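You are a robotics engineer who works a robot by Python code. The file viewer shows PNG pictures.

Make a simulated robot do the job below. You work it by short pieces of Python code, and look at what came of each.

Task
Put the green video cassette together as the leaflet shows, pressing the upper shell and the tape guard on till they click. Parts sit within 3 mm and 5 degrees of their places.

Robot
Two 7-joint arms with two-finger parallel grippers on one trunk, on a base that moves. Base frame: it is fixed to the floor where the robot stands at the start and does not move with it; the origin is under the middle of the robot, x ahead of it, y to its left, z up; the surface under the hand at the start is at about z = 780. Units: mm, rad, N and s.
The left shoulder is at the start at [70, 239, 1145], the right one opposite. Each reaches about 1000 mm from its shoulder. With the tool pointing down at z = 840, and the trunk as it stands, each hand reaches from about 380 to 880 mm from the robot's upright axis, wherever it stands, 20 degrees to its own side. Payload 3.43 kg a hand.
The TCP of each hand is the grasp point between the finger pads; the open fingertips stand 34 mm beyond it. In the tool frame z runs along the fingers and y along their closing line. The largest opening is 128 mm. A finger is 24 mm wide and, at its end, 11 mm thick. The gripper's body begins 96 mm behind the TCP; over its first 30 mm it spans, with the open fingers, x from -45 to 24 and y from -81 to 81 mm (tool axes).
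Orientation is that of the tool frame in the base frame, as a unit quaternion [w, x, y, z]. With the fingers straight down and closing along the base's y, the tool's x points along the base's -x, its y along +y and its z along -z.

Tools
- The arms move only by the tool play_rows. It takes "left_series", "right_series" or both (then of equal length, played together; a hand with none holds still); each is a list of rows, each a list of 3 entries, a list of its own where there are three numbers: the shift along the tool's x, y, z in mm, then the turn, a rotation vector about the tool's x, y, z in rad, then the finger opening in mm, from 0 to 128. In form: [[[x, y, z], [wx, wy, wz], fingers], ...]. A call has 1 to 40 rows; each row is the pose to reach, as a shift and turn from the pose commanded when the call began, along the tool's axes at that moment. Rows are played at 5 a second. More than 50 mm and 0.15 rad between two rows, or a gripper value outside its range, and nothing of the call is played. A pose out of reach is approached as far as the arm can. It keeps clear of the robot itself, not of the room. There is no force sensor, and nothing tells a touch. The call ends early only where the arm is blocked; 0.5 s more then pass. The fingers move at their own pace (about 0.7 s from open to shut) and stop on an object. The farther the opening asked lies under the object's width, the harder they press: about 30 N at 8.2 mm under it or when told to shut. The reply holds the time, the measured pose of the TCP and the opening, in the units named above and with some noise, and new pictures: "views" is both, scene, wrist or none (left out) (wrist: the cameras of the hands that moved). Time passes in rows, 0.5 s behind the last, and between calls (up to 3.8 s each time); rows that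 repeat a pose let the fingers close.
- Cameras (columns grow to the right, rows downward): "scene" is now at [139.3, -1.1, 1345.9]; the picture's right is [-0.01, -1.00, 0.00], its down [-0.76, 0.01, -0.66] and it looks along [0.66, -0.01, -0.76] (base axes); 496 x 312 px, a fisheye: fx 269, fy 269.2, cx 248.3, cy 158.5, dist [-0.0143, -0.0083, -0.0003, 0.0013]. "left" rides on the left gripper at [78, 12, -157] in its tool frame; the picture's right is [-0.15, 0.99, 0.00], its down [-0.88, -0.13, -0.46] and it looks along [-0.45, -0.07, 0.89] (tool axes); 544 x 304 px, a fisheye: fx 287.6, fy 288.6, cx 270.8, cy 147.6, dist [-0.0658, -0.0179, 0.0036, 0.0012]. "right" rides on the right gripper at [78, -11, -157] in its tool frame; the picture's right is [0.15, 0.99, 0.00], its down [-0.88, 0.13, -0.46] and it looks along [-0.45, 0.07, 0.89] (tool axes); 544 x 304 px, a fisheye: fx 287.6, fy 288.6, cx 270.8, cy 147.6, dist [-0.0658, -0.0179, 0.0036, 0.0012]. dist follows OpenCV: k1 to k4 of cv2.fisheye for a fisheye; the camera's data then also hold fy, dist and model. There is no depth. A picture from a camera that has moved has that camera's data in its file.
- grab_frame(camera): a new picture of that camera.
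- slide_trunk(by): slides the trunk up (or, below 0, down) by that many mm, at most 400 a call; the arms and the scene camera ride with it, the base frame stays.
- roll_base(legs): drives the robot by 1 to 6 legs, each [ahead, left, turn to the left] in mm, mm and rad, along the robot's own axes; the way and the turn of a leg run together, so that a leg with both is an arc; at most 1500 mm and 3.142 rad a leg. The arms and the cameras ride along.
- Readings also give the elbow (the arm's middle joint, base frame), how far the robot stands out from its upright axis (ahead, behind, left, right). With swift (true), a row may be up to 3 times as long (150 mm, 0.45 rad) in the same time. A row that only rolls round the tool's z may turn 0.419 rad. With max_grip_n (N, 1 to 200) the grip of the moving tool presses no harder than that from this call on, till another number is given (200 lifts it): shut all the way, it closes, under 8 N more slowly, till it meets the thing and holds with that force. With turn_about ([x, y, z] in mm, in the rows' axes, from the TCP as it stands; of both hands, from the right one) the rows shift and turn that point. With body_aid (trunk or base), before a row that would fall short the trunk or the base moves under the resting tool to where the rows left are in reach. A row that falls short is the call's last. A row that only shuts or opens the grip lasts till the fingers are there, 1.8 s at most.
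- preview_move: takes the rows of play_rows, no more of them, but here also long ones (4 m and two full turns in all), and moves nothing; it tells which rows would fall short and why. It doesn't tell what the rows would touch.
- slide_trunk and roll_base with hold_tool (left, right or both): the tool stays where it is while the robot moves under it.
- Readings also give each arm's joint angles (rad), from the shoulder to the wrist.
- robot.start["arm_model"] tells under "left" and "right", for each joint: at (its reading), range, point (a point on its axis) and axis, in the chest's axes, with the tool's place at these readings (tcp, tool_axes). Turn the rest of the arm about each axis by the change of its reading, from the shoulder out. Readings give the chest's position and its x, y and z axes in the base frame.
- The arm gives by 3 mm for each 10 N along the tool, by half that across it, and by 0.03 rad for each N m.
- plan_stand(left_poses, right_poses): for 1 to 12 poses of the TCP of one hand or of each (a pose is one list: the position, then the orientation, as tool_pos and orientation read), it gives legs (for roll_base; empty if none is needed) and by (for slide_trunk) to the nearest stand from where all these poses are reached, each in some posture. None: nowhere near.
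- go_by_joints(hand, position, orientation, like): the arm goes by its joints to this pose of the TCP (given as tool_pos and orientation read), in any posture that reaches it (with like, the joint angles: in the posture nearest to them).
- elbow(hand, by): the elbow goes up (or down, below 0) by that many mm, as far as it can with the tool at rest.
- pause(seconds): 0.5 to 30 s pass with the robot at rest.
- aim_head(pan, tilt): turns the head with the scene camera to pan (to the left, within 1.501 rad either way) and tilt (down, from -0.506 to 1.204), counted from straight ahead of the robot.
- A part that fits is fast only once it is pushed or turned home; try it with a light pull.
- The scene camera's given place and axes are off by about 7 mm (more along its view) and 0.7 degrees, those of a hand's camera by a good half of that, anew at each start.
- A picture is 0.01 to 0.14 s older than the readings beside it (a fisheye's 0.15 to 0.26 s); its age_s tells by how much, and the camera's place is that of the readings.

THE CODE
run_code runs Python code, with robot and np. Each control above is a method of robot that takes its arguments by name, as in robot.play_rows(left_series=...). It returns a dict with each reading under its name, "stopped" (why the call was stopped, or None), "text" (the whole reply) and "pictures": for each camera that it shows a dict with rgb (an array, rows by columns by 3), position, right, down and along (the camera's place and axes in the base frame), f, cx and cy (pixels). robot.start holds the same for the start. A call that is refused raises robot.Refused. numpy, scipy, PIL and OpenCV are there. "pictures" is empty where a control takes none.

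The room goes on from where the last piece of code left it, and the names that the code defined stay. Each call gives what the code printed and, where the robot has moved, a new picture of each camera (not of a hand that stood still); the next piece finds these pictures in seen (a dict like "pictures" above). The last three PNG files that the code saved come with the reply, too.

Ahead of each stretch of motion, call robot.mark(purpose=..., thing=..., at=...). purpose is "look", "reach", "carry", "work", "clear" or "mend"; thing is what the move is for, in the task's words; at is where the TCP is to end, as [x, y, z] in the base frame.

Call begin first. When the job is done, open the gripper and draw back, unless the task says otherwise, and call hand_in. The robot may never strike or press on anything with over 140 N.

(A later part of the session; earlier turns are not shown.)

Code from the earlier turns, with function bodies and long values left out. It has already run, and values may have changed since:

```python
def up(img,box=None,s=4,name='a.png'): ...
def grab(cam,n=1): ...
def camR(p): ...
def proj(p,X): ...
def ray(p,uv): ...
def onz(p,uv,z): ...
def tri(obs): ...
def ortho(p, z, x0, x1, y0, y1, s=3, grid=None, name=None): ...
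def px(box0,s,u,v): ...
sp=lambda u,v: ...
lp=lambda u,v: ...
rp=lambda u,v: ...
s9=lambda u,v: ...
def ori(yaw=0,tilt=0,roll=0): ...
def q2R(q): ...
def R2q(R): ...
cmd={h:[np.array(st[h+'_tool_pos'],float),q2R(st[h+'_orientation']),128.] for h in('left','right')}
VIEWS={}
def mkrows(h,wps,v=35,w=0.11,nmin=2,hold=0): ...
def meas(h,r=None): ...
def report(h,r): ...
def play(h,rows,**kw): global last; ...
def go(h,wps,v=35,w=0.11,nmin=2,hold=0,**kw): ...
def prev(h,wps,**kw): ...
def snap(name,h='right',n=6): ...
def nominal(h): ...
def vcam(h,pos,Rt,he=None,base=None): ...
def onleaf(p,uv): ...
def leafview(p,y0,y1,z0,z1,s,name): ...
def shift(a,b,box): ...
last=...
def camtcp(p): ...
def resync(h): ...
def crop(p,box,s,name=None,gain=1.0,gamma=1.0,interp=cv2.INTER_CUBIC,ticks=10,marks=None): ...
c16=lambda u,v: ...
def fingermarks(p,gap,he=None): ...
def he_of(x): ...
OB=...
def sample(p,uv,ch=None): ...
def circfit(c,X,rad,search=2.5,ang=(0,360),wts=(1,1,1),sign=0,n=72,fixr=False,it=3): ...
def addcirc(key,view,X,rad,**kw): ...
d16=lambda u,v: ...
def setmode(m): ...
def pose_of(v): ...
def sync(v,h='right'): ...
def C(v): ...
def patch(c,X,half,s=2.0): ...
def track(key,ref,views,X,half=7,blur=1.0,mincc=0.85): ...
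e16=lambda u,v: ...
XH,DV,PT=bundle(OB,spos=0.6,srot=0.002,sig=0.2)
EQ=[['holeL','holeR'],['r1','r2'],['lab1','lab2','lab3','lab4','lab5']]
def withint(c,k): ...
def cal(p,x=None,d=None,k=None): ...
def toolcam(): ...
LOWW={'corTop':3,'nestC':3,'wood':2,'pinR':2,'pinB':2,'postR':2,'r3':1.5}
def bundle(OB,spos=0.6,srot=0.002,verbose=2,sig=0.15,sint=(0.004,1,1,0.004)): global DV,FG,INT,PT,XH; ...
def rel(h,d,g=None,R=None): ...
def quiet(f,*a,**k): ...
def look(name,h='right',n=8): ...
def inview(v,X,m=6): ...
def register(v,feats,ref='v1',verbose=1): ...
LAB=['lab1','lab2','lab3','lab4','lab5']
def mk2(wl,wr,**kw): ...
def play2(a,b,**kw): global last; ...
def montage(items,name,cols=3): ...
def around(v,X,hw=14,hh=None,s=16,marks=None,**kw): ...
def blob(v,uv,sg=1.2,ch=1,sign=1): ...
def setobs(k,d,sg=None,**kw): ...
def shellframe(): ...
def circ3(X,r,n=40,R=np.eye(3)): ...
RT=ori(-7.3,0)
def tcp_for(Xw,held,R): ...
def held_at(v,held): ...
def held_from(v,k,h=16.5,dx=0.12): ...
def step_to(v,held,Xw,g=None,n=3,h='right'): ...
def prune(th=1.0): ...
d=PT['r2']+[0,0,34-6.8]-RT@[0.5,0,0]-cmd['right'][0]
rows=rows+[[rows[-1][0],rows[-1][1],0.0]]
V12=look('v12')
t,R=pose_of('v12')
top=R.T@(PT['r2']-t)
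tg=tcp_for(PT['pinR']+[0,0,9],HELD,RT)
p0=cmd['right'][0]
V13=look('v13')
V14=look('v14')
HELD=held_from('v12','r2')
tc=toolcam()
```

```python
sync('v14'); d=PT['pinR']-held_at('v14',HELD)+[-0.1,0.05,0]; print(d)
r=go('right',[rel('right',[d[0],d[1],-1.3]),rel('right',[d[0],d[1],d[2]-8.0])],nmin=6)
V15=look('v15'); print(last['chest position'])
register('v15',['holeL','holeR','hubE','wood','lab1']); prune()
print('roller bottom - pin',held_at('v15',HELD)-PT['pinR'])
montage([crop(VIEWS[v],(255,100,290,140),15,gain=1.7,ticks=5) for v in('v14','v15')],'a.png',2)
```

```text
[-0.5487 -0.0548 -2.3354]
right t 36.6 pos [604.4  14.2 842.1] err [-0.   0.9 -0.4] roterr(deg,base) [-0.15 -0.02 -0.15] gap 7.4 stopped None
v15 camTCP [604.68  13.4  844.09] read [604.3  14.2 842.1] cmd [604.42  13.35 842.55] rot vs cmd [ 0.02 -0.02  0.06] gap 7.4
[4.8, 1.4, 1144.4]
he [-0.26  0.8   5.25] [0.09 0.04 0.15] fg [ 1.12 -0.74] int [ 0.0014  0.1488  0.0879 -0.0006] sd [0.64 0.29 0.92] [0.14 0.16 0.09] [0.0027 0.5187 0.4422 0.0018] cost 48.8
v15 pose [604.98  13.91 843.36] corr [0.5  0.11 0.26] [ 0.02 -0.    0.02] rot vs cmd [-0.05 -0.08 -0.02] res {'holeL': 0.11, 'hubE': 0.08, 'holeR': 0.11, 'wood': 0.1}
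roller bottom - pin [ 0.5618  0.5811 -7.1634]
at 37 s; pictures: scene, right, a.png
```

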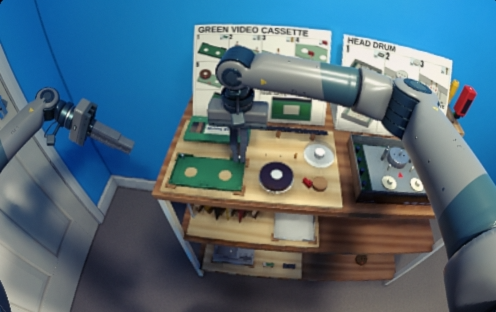

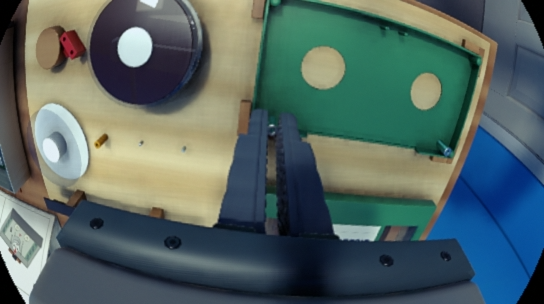

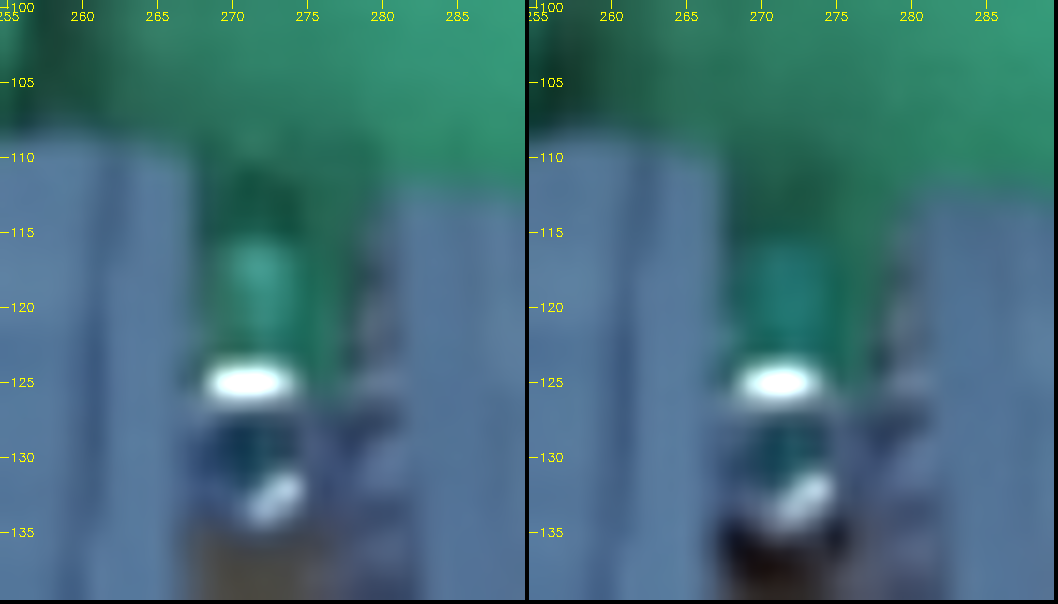

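```python
sync('v15')
robot.mark(purpose='clear',thing='second steel guide roller',at=(cmd['right'][0]+[0,0,16]).tolist())
r=play('right',[[[0,0,0],[0,0,0],17.]])
V16=look('v16'); register('v16',['holeL','holeR','hubE','wood'],verbose=0); prune()
seatR=np.array([PT['pinR'][0],PT['pinR'][1],808.2])
a=around('v16',seatR,hw=22,hh=16,s=15,gain=1.5,marks=[circ3(seatR,4)])
g=PT['r3']+[0,0,34-5.5]; print(g)
robot.mark(purpose='reach',thing='brass roller',at=g.tolist())
p0=cmd['right'][0]
r=go('right',[(p0+[0,-1,15],RT,17),(p0+[3,-35,26],RT,17),(g+[-3,35,32],RT,17),(g+[0,1,15],RT,17),(g,RT,17)],v=28)
V17=look('v17'); print(last['chest position'])
register('v17',['holeL','holeR','hubE','lab1','lab2','lab3','lab4','lab5']); prune()
t,R=pose_of('v17'); print('roller top in tool',R.T@(PT['r3']-t))
montage([a,around('v17',seatR,hw=22,hh=16,s=15,gain=1.5,marks=[circ3(seatR,4)]),around('v17',PT['r3'],hw=22,hh=16,s=15,gain=1.3,marks=[circ3(PT['r3'],3.5),circ3(PT['r3']-[0,0,16.5],3.5)]),around('v17',PT['r3'],hw=22,hh=16,s=15,gain=1.3)],'a.png',2)
```

```text
right t 37.7 pos [604.2  14.1 842.1] err [-0.8  0.2 -1.3] roterr(deg,base) [-0.1   0.06 -0.13] gap 17.1 stopped None
v16 camTCP [604.7   13.34 844.09] read [604.3  14.1 842.1] cmd [604.98  13.91 843.36] rot vs cmd [0.01 0.13 0.09] gap 17.3
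v16 pose [604.77  14.52 843.76] corr [0.27 0.8  0.66] [-0.04  0.    0.01] rot vs cmd [-0.08  0.1  -0.01] res {'holeL': 0.02, 'hubE': 0.02, 'holeR': 0.05, 'wood': 0.07}
[ 621.7699 -136.8326  835.342 ]
right t 40.6 pos [ 622.4 -137.4  835.1] err [ 0.6 -0.6 -0.2] roterr(deg,base) [-0.24 -0.1  -0.15] gap 17.3 stopped None
v17 camTCP [ 621.65 -135.96  834.41] read [ 622.4 -137.3  834.9] cmd [ 621.77 -136.83  835.34] rot vs cmd [-0.22  0.14 -0.04] gap 17.3
[3.7, 1.4, 1146.8]
he [-0.27  0.79  5.18] [0.08 0.06 0.16] fg [ 1.13 -0.74] int [ 0.0016  0.1673  0.0821 -0.0007] sd [0.63 0.28 0.92] [0.14 0.15 0.09] [0.0026 0.5094 0.4187 0.0017] cost 53.6
v17 pose [ 622.43 -136.6   835.13] corr [0.41 0.03 0.48] [ 0.05  0.12 -0.04] rot vs cmd [-0.29  0.14 -0.14] res {'holeL': 0.24, 'hubE': 0.02, 'holeR': 0.14, 'lab1': 0.15, 'lab2': 0.08, 'lab3': 0.07, 'lab4': 0.02, 'lab5': 0.04}
roller top in tool [ 0.6267 -0.1846 28.364 ]
at 41 s; pictures: scene, right, a.png
```

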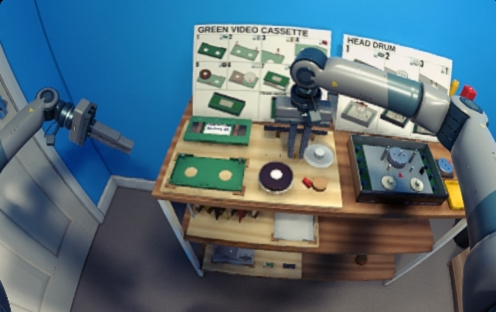

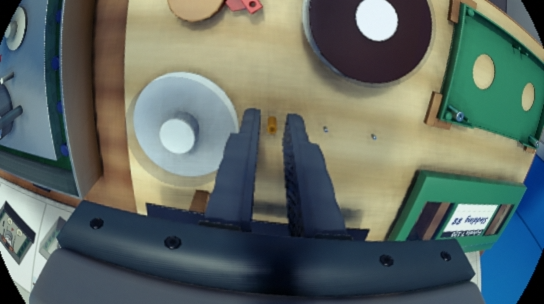

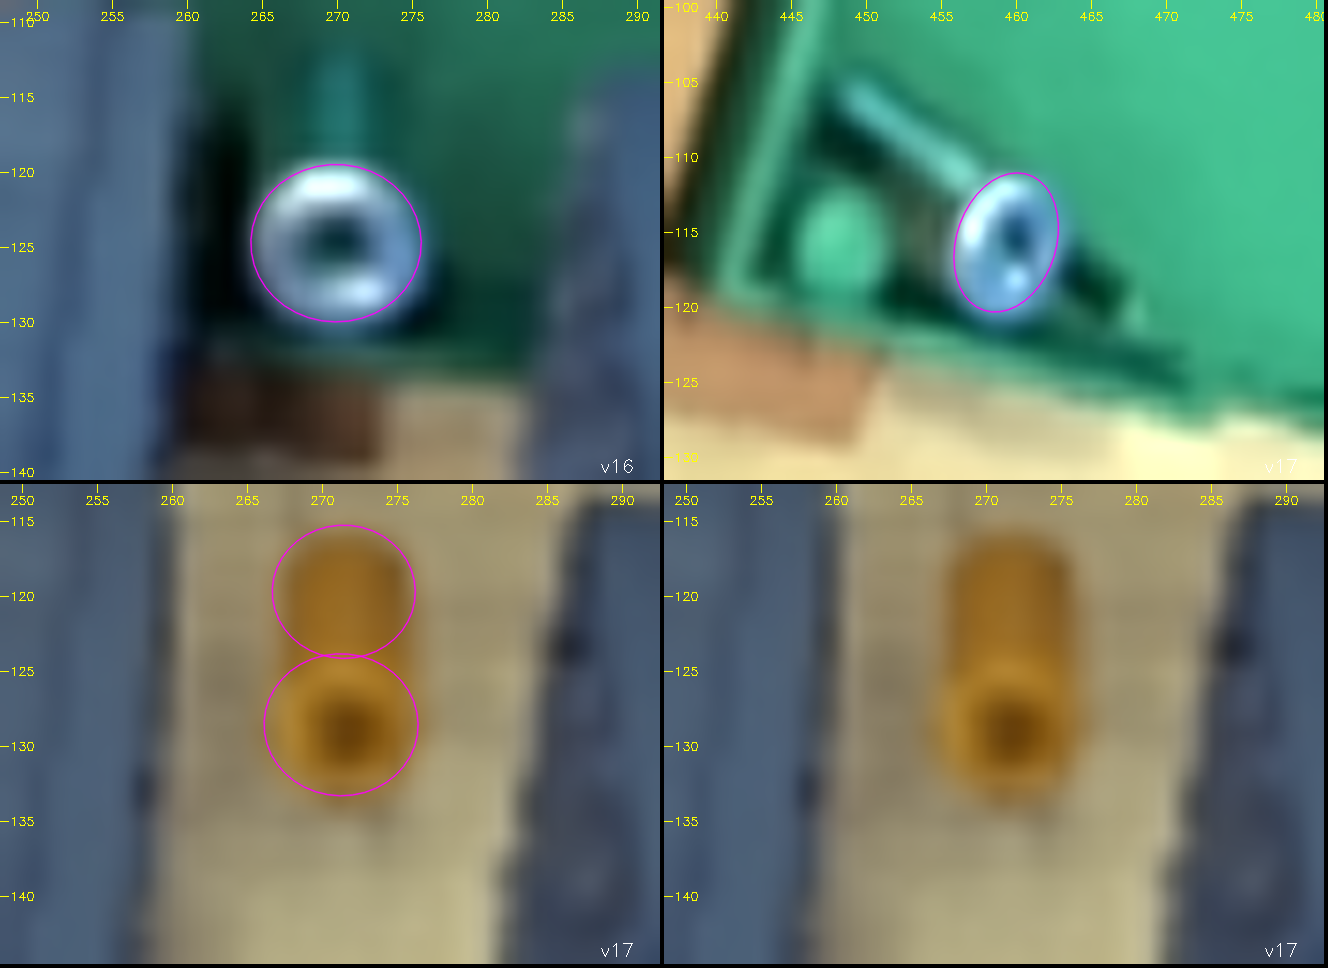

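```python
for v in('v3','v4','v5','v11','v12','v13','v14','v17'):
    uv=proj(C(v),PT['r3']); b=blob(v,uv,1.5,ch=0,sign=-1); print(v,(b-uv).round(2),end='; '); setobs('r3',{v:b})
EQ[1]=['r1','r2','r3']
bundle(OB,verbose=1); print(PT['r3'],PT['r2'],PT['pinB'],PT['pinR'])
t,R=pose_of('v17'); print('roller top in tool',R.T@(PT['r3']-t))
sync('v17')
r=play('right',[[[0,0,0],[0,0,0],0.]],max_grip_n=12)
V18=look('v18'); print(last['chest position'])
register('v18',['holeL','holeR','hubE']+LAB); prune()
t,R=pose_of('v18'); top=R.T@(PT['r3']-t); print('roller top in tool',top)
HELD=held_from('v18','r3',dx=0); print(HELD)
tc=toolcam(); tc['f32']=V18['f32']
montage([around(tc,top+[0,0,7],hw=12,hh=15,s=18,gain=1.8,marks=m) for m in (None,[circ3(top*[1,0,1],3.3),circ3(HELD,3.3)])],'a.png',2)
```

```text
v3 [-0.4  -0.15]; v4 [-0.2  0. ]; v5 [0.4 0.2]; v11 [-0.4 -0.1]; v12 [-0.35  0.25]; v13 [-0.35  0.3 ]; v14 [-0.35  0.25]; v17 [0.45 0.35]; he [-0.35  0.79  5.35] [0.06 0.06 0.16] fg [ 1.13 -0.74] int [ 0.0007  0.2376  0.0585 -0.0005] sd [0.62 0.28 0.91] [0.13 0.15 0.09] [0.0025 0.5035 0.4175 0.0017] cost 60.9
[ 621.7884 -136.991   806.7336] [627.1409 -96.9572 806.7197] [608.181   27.2052 806.5684] [604.3023  13.5959 806.3054]
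roller top in tool [ 0.5264 -0.1948 28.321 ]
right t 42.8 pos [ 622.4 -137.5  835.5] err [-0.  -0.8  0.4] roterr(deg,base) [-0.08 -0.   -0.14] gap 5.9 stopped None
v18 camTCP [ 623.84 -137.5   835.65] read [ 622.5 -137.5  835.6] cmd [ 622.4  -136.74  835.05] rot vs cmd [ 0.15 -0.03 -0.04] gap 5.9
[3.7, 1.4, 1146.8]
he [-0.29  0.78  5.32] [0.08 0.04 0.15] fg [ 1.13 -0.74] int [ 0.001   0.1656  0.1008 -0.0007] sd [0.62 0.28 0.91] [0.13 0.15 0.09] [0.0025 0.4949 0.4006 0.0016] cost 64.1
v18 pose [ 622.47 -136.88  835.77] corr [-0.7   0.62  0.15] [0.   0.19 0.05] rot vs cmd [ 0.03  0.18 -0.04] res {'holeL': 0.07, 'hubE': 0.02, 'holeR': 0.12, 'lab1': 0.12, 'lab2': 0.04, 'lab3': 0.04, 'lab4': 0.04, 'lab5': 0.04}
roller top in tool [ 0.3991 -0.1405 29.0846]
[ 0.3167  0.     45.5842]
at 43 s; pictures: scene, right, a.png
```

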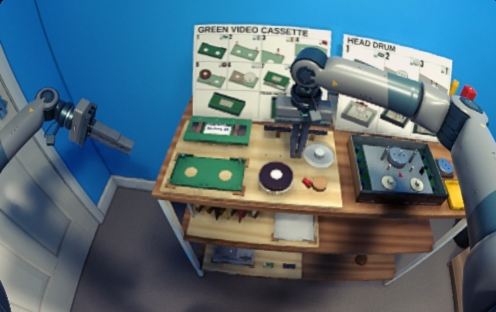

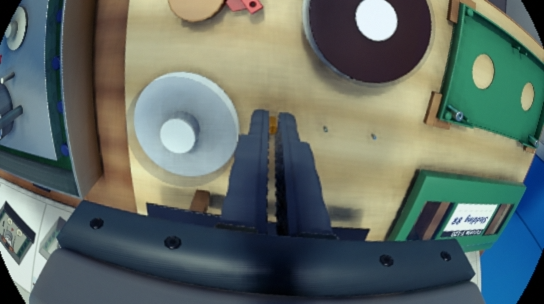

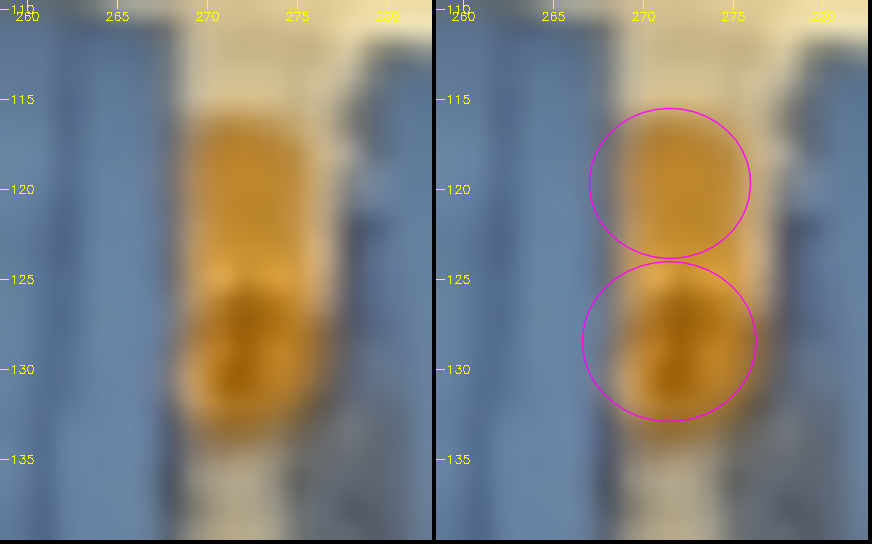

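```python
HELD=np.array([-0.05,0.05,45.6]); sync('v18')
tg=tcp_for(PT['pinB']+[0,0,9],HELD,RT); p0=cmd['right'][0]; print(tg)
robot.mark(purpose='carry',thing='brass roller',at=(tg-[0,0,16]).tolist())
r=go('right',[(p0+[0,0,14],cmd['right'][1],0),(p0+[-2,28,35],RT,0),(tg+[2,-22,13],RT,0),(tg,RT,0)],v=25)
V19=look('v19'); print(last['chest position'])
register('v19',['holeL','holeR','hubE','wood']); prune()
print('roller bottom - pin',held_at('v19',HELD)-PT['pinB'])
tc=toolcam()
montage([crop(V19,(250,100,295,140),15,gain=1.7,ticks=5,marks=m) for m in(None,[proj(tc,circ3(HELD,3.3)),proj(tc,circ3(HELD-[0,0,16.5],3.3)),proj(C('v19'),PT['pinB']),proj(C('v19'),PT['pinB']-[0,0,14])])],'a.png',2)
```

```text
[608.194   27.1159 861.075 ]
right t 46.1 pos [604.8  27.2 862.1] err [-3.4  0.1  1. ] roterr(deg,base) [ 0.09 -0.35  0.53] gap 5.9 stopped None
v19 camTCP [604.74  26.87 861.03] read [604.8  27.1 862. ] cmd [608.19  27.12 861.08] rot vs cmd [ 0.21 -0.23  0.52] gap 5.9
[4.6, 1.0, 1144.7]
he [-0.29  0.79  5.33] [0.08 0.04 0.15] fg [ 1.13 -0.74] int [ 0.0009  0.1778  0.1116 -0.0008] sd [0.62 0.28 0.91] [0.13 0.15 0.09] [0.0025 0.4936 0.4003 0.0016] cost 65.2
v19 pose [605.16  27.02 861.36] corr [ 0.4   0.04 -0.15] [-0.01 -0.01 -0.09] rot vs cmd [ 0.14 -0.3   0.37] res {'holeL': 0.06, 'hubE': 0.06, 'holeR': 0.12, 'wood': 0.1}
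roller bottom - pin [-2.7686  0.027   9.2786]
at 47 s; pictures: scene, right, a.png
```

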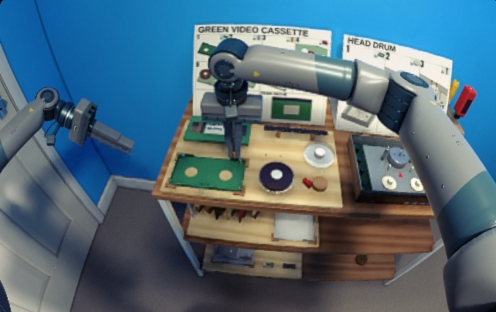

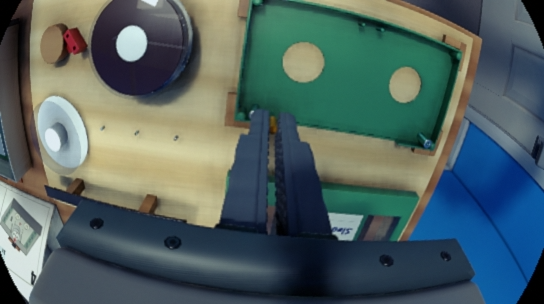

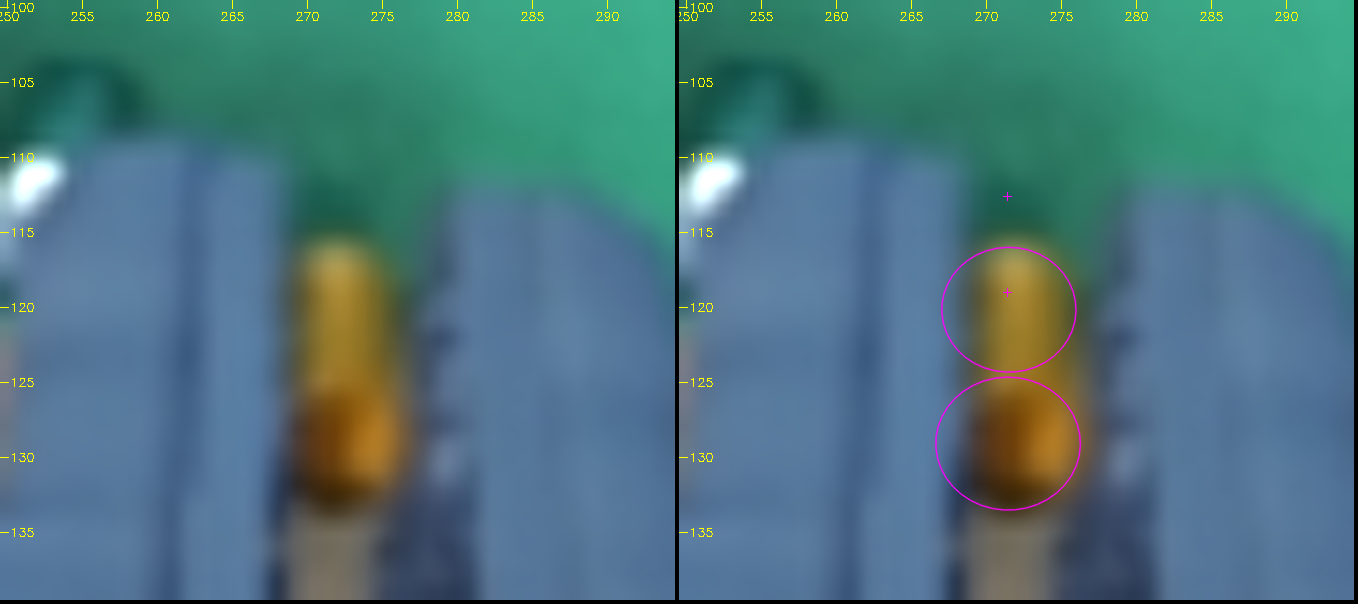

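```python
HELD=np.array([0.12,0.1,45.6])
r=step_to('v19',HELD,PT['pinB']+[0,0,2.2])
V20=look('v20'); print(last['chest position'])
register('v20',['holeL','holeR','hubE','wood']); prune()
print('roller bottom - pin',held_at('v20',HELD)-PT['pinB'])
montage([crop(V20,(250,100,295,140),15,gain=1.7,ticks=5,marks=m) for m in(None,[proj(tc,circ3(HELD,3.3)),proj(tc,circ3(HELD-[0,0,16.5],3.3)),proj(C('v20'),PT['pinB']-[0,0,14])])],'a.png',2)
```

```text
step [ 2.93 -0.1  -7.08]
right t 47.7 pos [609.7  27.  853.4] err [ 1.6  0.1 -0.9] roterr(deg,base) [-0.05 -0.06  0.04] gap 5.9 stopped None
v20 camTCP [608.57  26.59 854.94] read [609.4  27.  853.3] cmd [608.1   26.93 854.28] rot vs cmd [0.17 0.06 0.1 ] gap 5.9
[4.6, 1.0, 1144.7]
he [-0.31  0.8   5.35] [0.07 0.03 0.15] fg [ 1.12 -0.74] int [ 0.0008  0.2022  0.1298 -0.0007] sd [0.62 0.28 0.9 ] [0.13 0.15 0.09] [0.0025 0.4929 0.3999 0.0016] cost 66.9
v20 pose [608.84  27.36 854.25] corr [-0.14  0.56  0.13] [-0.02  0.02 -0.07] rot vs cmd [0.05 0.02 0.  ] res {'holeL': 0.06, 'hubE': 0.11, 'holeR': 0.11, 'wood': 0.27}
roller bottom - pin [0.7165 0.5026 2.1765]
at 48 s; pictures: scene, right, a.png
```

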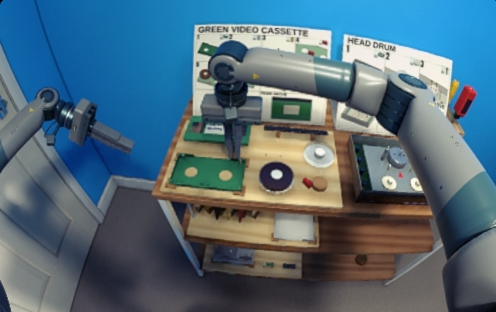

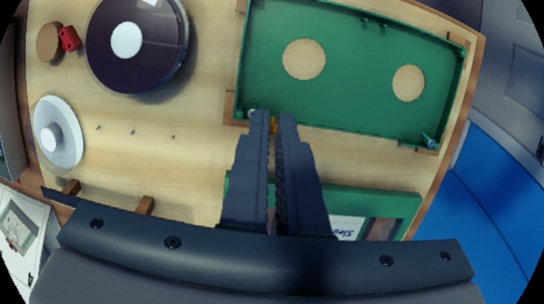

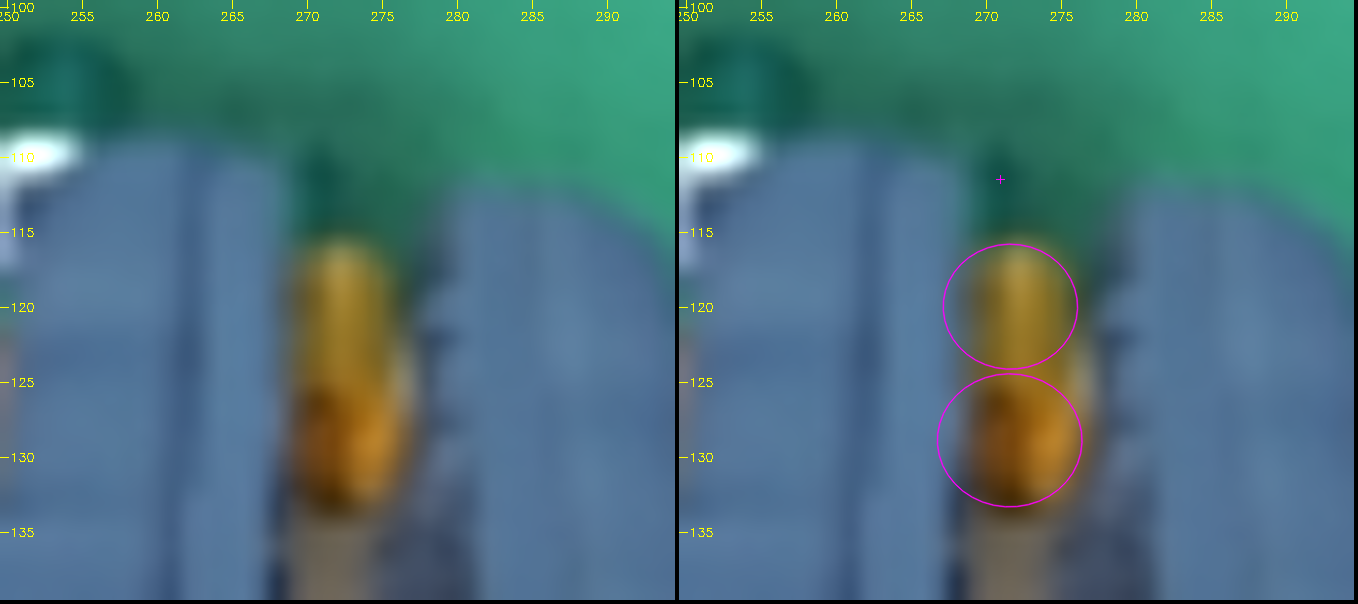

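```python
sync('v20'); d=PT['pinB']-held_at('v20',HELD)+[0.05,-0.1,0]; print(d)
Rt_=cmd['right'][1]
rows=[[(Rt_.T@np.array([d[0],d[1],z])).tolist(),[0,0,0],0.] for z in(-0.5,-1.2,-2.2,-3.6,-5.6,-7.8,d[2]-7.5)]
r=play('right',rows)
V21=look('v21'); print(last['chest position'])
register('v21',['holeL','holeR','hubE','wood']); prune()
print('roller bottom - pin',held_at('v21',HELD)-PT['pinB'])
montage([crop(VIEWS[v],(250,100,290,140),15,gain=1.7,ticks=5) for v in('v20','v21')],'a.png',2)
```

```text
[-0.6665 -0.6026 -2.1765]
right t 49.9 pos [607.4  26.4 845.2] err [-0.8 -0.4  0.6] roterr(deg,base) [-0.09 -0.08  0.04] gap 5.9 stopped None
v21 camTCP [608.52  26.66 845.36] read [607.4  26.4 845.2] cmd [608.17  26.76 844.58] rot vs cmd [0.04 0.09 0.02] gap 5.9
[4.1, 1.0, 1144.7]
he [-0.31  0.81  5.36] [0.08 0.04 0.15] fg [ 1.12 -0.74] int [ 0.0007  0.2076  0.1239 -0.0007] sd [0.62 0.28 0.9 ] [0.13 0.15 0.09] [0.0025 0.4927 0.3991 0.0016] cost 67.7
v21 pose [608.31  26.66 845.45] corr [0.35 0.13 0.17] [-0.04 -0.   -0.05] rot vs cmd [-0.07  0.01 -0.02] res {'holeL': 0.04, 'hubE': 0.05, 'holeR': 0.06, 'wood': 0.2}
roller bottom - pin [ 0.2054 -0.2382 -6.6167]
at 50 s; pictures: scene, right, a.png
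```

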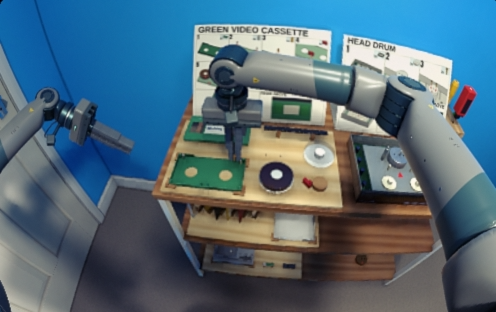

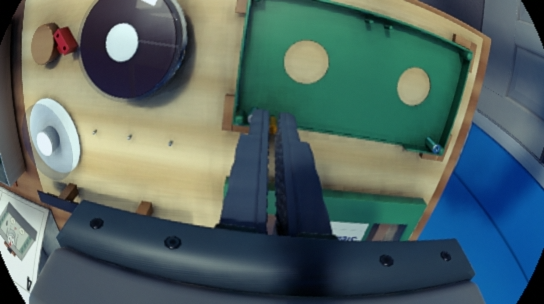

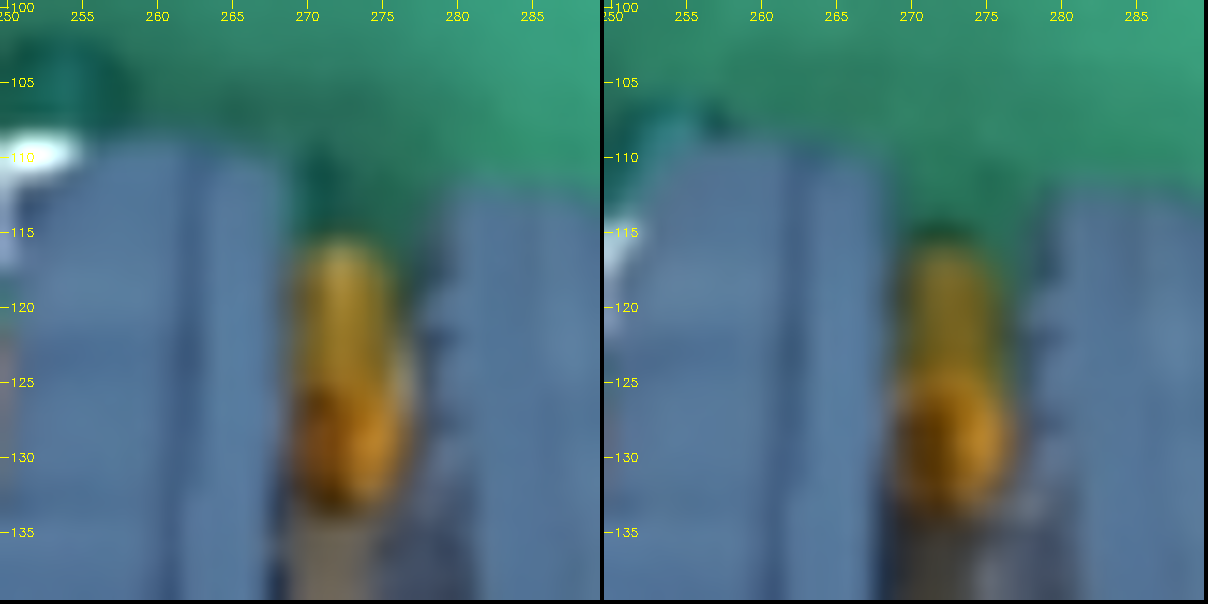

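```python
sync('v21')
robot.mark(purpose='clear',thing='brass roller',at=(cmd['right'][0]+[0,0,16]).tolist())
r=play('right',[[[0,0,0],[0,0,0],16.]])
V22=look('v22'); register('v22',['holeL','holeR','hubE','wood'],verbose=0); prune()
seatB=np.array([PT['pinB'][0],PT['pinB'][1],808.3])
montage([around('v22',seatB,hw=22,hh=16,s=15,gain=1.5,marks=[circ3(seatB,3.3)])],'a.png',1)
LK=np.array([535,-155,800.])
montage([around(v,LK,hw=22,hh=22,s=10,gain=1.3) for v in('r0','v2','v3','v11','v17','v13','v15','v5','v6')],'b.png',3)
montage([ortho(C(v),801,505,570,-190,-125,7,10) for v in('r0','v2','v17','v13','v15','v21')],'c.png',3)
```

```text
right t 51.0 pos [607.3  26.5 845.2] err [-1.  -0.2 -0.3] roterr(deg,base) [-0.03 -0.08  0.06] gap 15.9 stopped None
v22 camTCP [608.16  25.59 845.43] read [607.3  26.5 845.2] cmd [608.31  26.66 845.45] rot vs cmd [-0.03  0.11  0.11] gap 15.9
v22 pose [608.21  26.77 845.42] corr [0.48 0.72 0.11] [-0.02  0.   -0.03] rot vs cmd [-0.16  0.08 -0.  ] res {'holeL': 0.04, 'hubE': 0.04, 'holeR': 0.07, 'wood': 0.22}
at 52 s; pictures: scene, right, a.png, b.png, c.png
```

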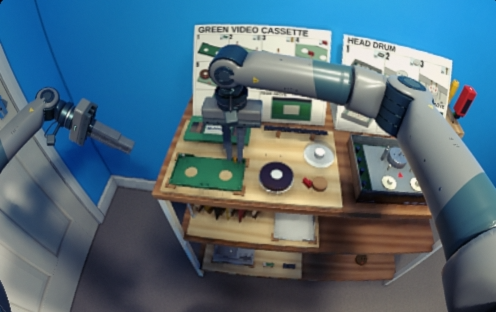

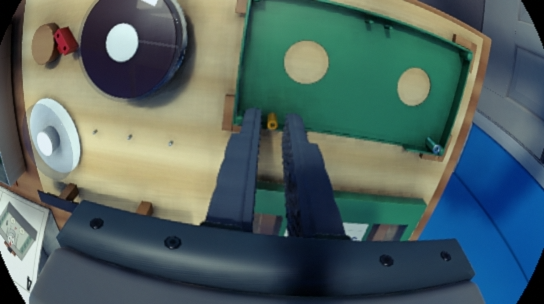

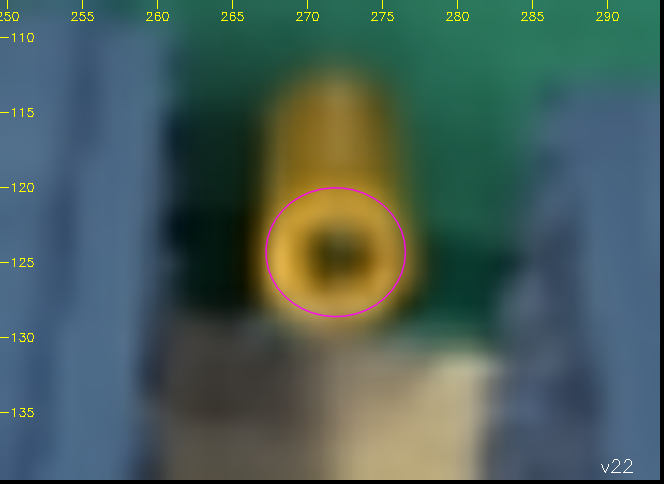

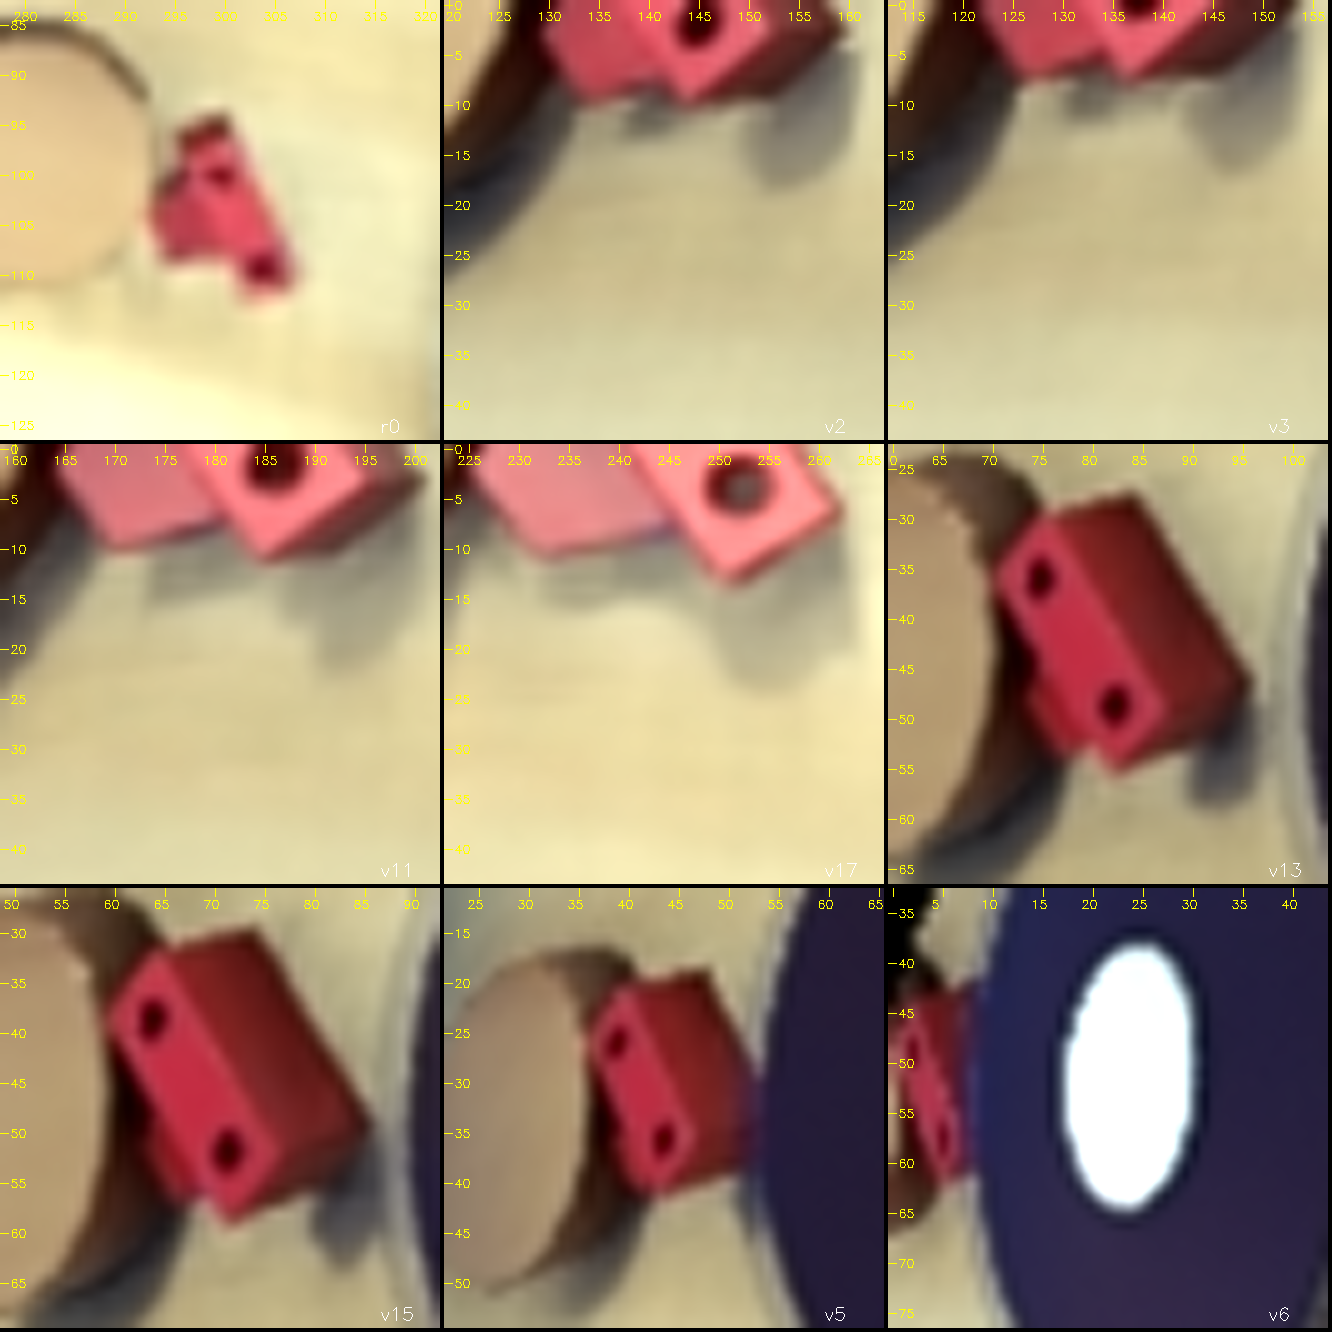

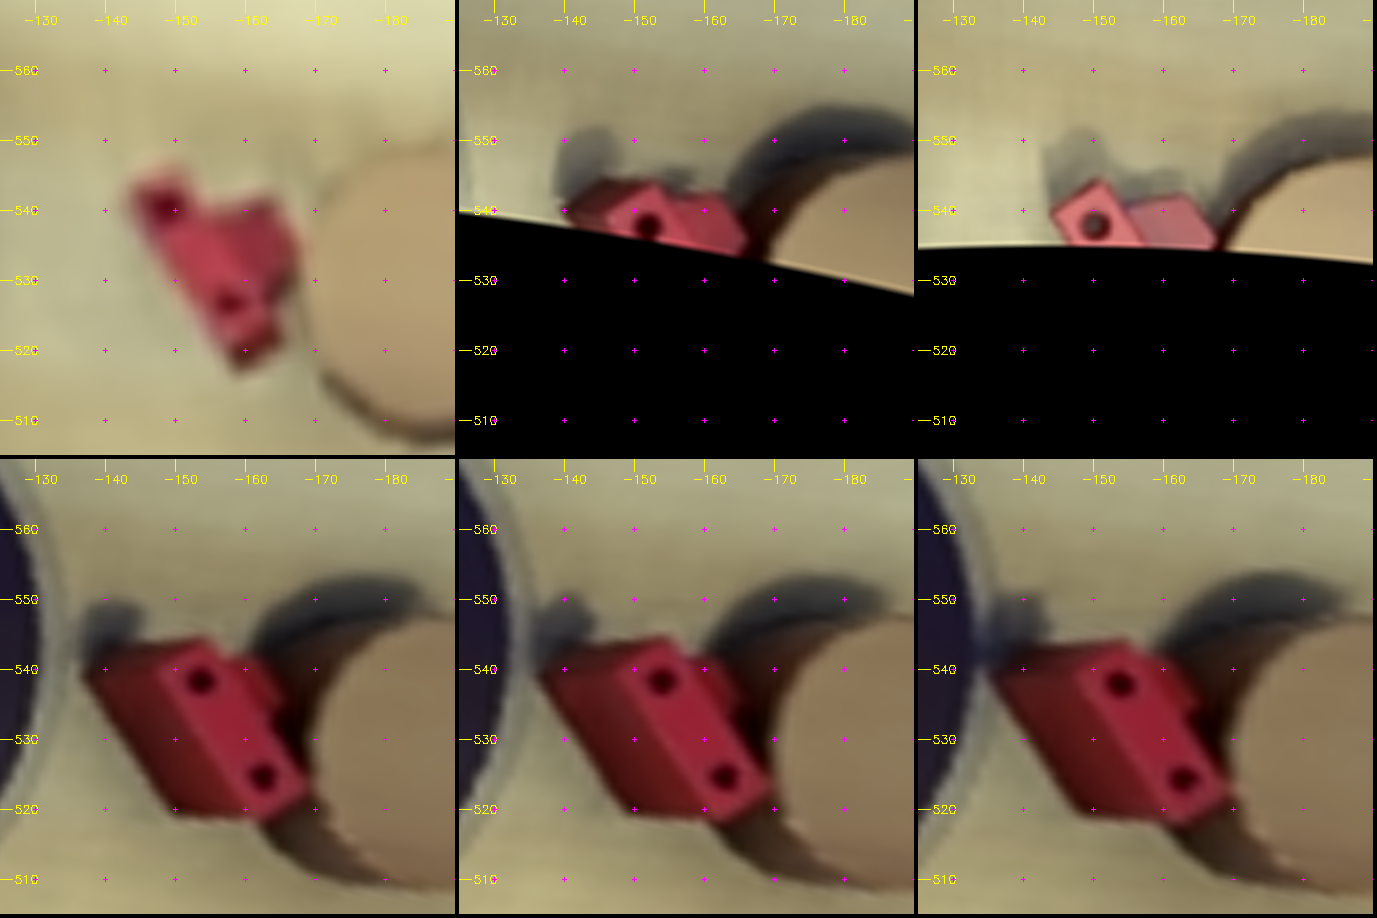

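```python
for k,g0 in (('lkA',[538.3,-149.5,806]),('lkB',[524.5,-158.3,806])):
    PT[k]=np.array(g0,float); LOWW[k]=1.5
    for v in('r0','v5','v13','v14','v15','v19','v20','v21')+(('v17',) if k=='lkA' else ()):
        uv=proj(C(v),PT[k]); b=blob(v,uv,1.4 if v!='v17' else 2.6,ch=0,sign=-1); print(v,(b-uv).round(1),end='; '); setobs(k,{v:b})
    print()
EQ.append(['lkA','lkB'])
PT['hubF']=np.array([542.5,-74.8,823.]); OB['hubF']=[]
for v in('r0','v5','v13','v15','v17','v19','v21','v6'): addcirc('hubF',v,PT['hubF'],13.6,wts=(1,1,1),sign=-1,search=4)
bundle(OB,verbose=1); prune()
for k in('lkA','lkB','hubF','hubE','wood','lockL','lockR'): print(k,PT[k].round(2))
print(np.linalg.norm(PT['lkA']-PT['lkB']))
for v in('v13','v17','v21'): print('wood',circfit(C(v),PT['wood'],20,search=2))
H=PT['hubF']
montage([around(v,H-[0,0,10],hw=75,hh=55,s=4.4,gain=1.5,ticks=20,marks=[circ3(H,13.6),circ3(H,44),circ3(H-[0,0,17],44)]) for v in('v13','v17','v5','r0')],'a.png',2)
tc=toolcam()
def onx(uv,x): d=ray(tc,uv); return tc['position']+d*(x-tc['position'][0])/d[0]
crop(V19,(215,100,335,230),9,'b.png',gain=1.5)
for uv in[(252,114),(250.5,120),(248.5,132),(239,133),(295,117),(297,125),(300,141),(309,143)]: print(uv,onx(uv,12).round(1))
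```

```text
r0 [0.1 0.3]; v5 [ 0.  -0.5]; v13 [-0.3 -0.4]; v14 [-0.2 -0.5]; v15 [-0.2 -0.5]; v19 [ 0.  -0.8]; v20 [-0.1 -0.8]; v21 [ 0.  -0.9]; v17 [-1.  -0.5]; 
r0 [0.2 0.5]; v5 [-0.1  0.3]; v13 [0.  0.1]; v14 [-0.1  0.1]; v15 [0.  0.1]; v19 [ 0.2 -0.2]; v20 [ 0.1 -0.2]; v21 [ 0.2 -0.1]; 
hubF r0 [542.72 -75.73 823.  ] r 13.94 res 0.19 72 [351.32 123.17]
hubF v5 [542.04 -76.17 823.  ] r 13.69 res 0.09 72 [80.6  26.43]
hubF v13 [542.1  -76.42 823.  ] r 13.56 res 0.05 72 [144.54  43.92]
hubF v15 [542.16 -76.38 823.  ] r 13.6 res 0.06 72 [133.77  46.75]
hubF v17 [542.   -75.94 823.  ] r 13.7 res 0.07 55 [376.99  18.39]
hubF v19 [541.94 -75.92 823.  ] r 13.65 res 0.05 72 [130.6   43.09]
hubF v21 [541.88 -75.82 823.  ] r 13.62 res 0.07 72 [120.8   41.99]
hubF v6 [542.14 -76.54 823.  ] r 13.81 res 0.16 72 [23.37 51.4 ]
he [-0.52  0.79  5.42] [0.07 0.08 0.13] fg [ 1.13 -0.75] int [ 0.      0.2472  0.1065 -0.0003] sd [0.63 0.27 0.9 ] [0.13 0.15 0.09] [0.0024 0.4726 0.3909 0.0015] cost 81.1
lkA [ 537.82 -149.7   806.02]
lkB [ 524.63 -158.21  806.04]
hubF [542.07 -75.91 823.54]
hubE [ 627.13 -204.61  809.21]
wood [ 527.81 -187.    803.62]
lockL [531.92 108.92 804.08]
lockR [529.87  93.13 804.08]
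15.697541449271187
wood (array([ 527.8509, -186.9128,  803.6227]), np.float64(19.54863159755969), 0.1789533334139346, 72)
wood (array([ 526.8821, -187.078 ,  803.6227]), np.float64(20.08810410042592), 0.2410076107130834, 29)
wood (array([ 527.7491, -187.1556,  803.6227]), np.float64(19.67926799636161), 0.18876058699727238, 72)
(252, 114) [ 12.  -14.3  21.2]
(250.5, 120) [ 12.  -14.5  10.7]
(248.5, 132) [ 12.  -14.4  -7.2]
(239, 133) [ 12.  -19.4 -10. ]
(295, 117) [12.  14.1 26.5]
(297, 125) [12.  14.4 12.8]
(300, 141) [ 12.   14.2 -10. ]
(309, 143) [ 12.   19.2 -11. ]
at 52 s; pictures: a.png, b.png
```

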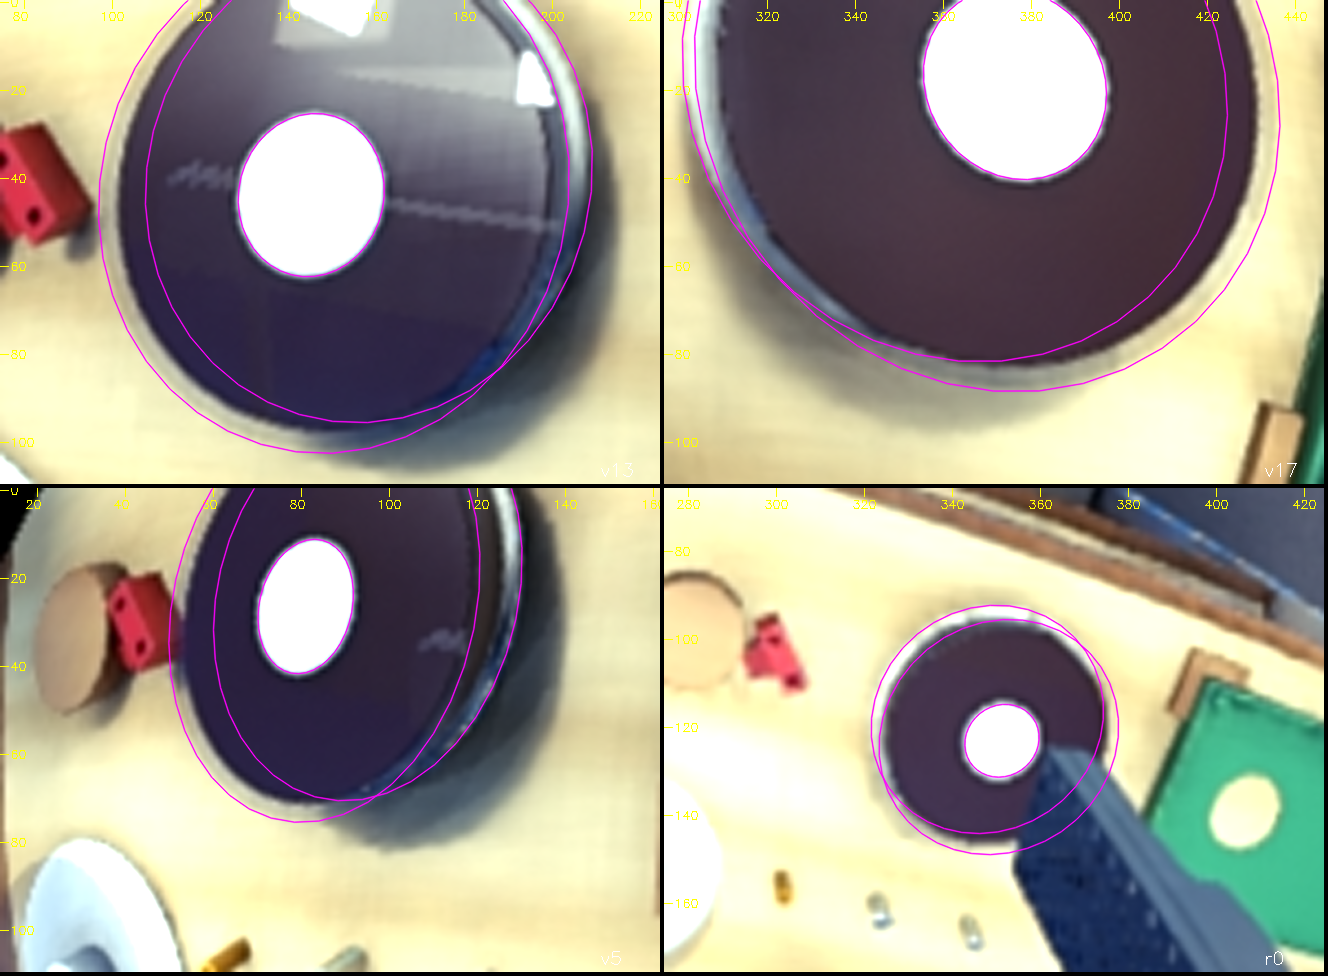

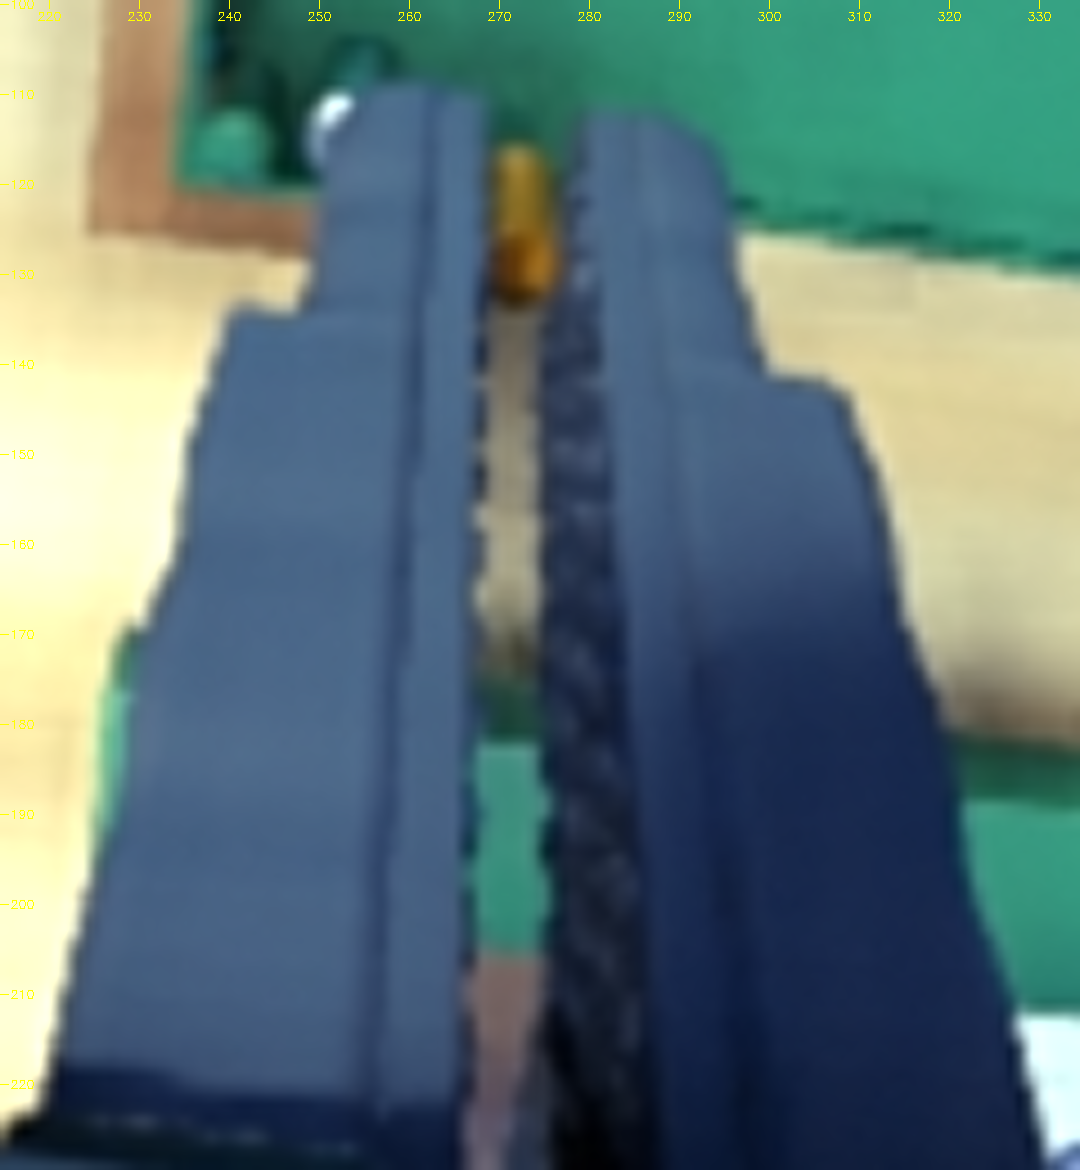

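```python
def lockframe():
    c=(PT['lkA']+PT['lkB'])/2; u=PT['lkA']-PT['lkB']; u[2]=0; u/=np.linalg.norm(u); n=np.cross(u,[0,0,1]); return c,u,n,np.degrees(np.arctan2(n[1],n[0]))
c,u,n,yw=lockframe(); print(c,u,n,yw)
RL=ori(yw,0); G=c-8.3*n+[0,0,34-6.5]; print(G)
sync('v22'); p0=cmd['right'][0]
W=[(p0+[0,-1,16],cmd['right'][1],16),(p0+[-12,-28,36],ori(-14),20),(G+[12,30,48],ori(yw+9),30),(G+[0,0,33],RL,30)]
prev('right',W,v=28)
robot.mark(purpose='reach',thing='red reel lock',at=G.tolist())
r=go('right',W,v=28)
V23=look('v23'); print(last['chest position'],last['right_joint angles'])
up(V23['rgb'],None,2.6,'a.png')
```

```text
[ 531.2281 -153.9529  806.0322] [0.8405 0.5419 0.    ] [ 0.5419 -0.8405  0.    ] -57.18898281123472
[ 526.7305 -146.9771  833.5322]
11 every row is in reach
right t 54.3 pos [ 527.6 -149.6  864.9] err [ 0.9 -2.6 -1.6] roterr(deg,base) [ 0.15 -0.21 -0.2 ] gap 30.1 stopped None
v23 camTCP [ 526.49 -148.64  864.59] read [ 527.5 -149.7  864.8] cmd [ 526.73 -146.98  866.53] rot vs cmd [ 0.38 -0.19 -0.16] gap 30.1
[5.1, 1.3, 1145.7] [1.365, 0.651, -1.428, 2.042, -1.716, 1.655, -0.766]
at 55 s; pictures: scene, right, a.png
```

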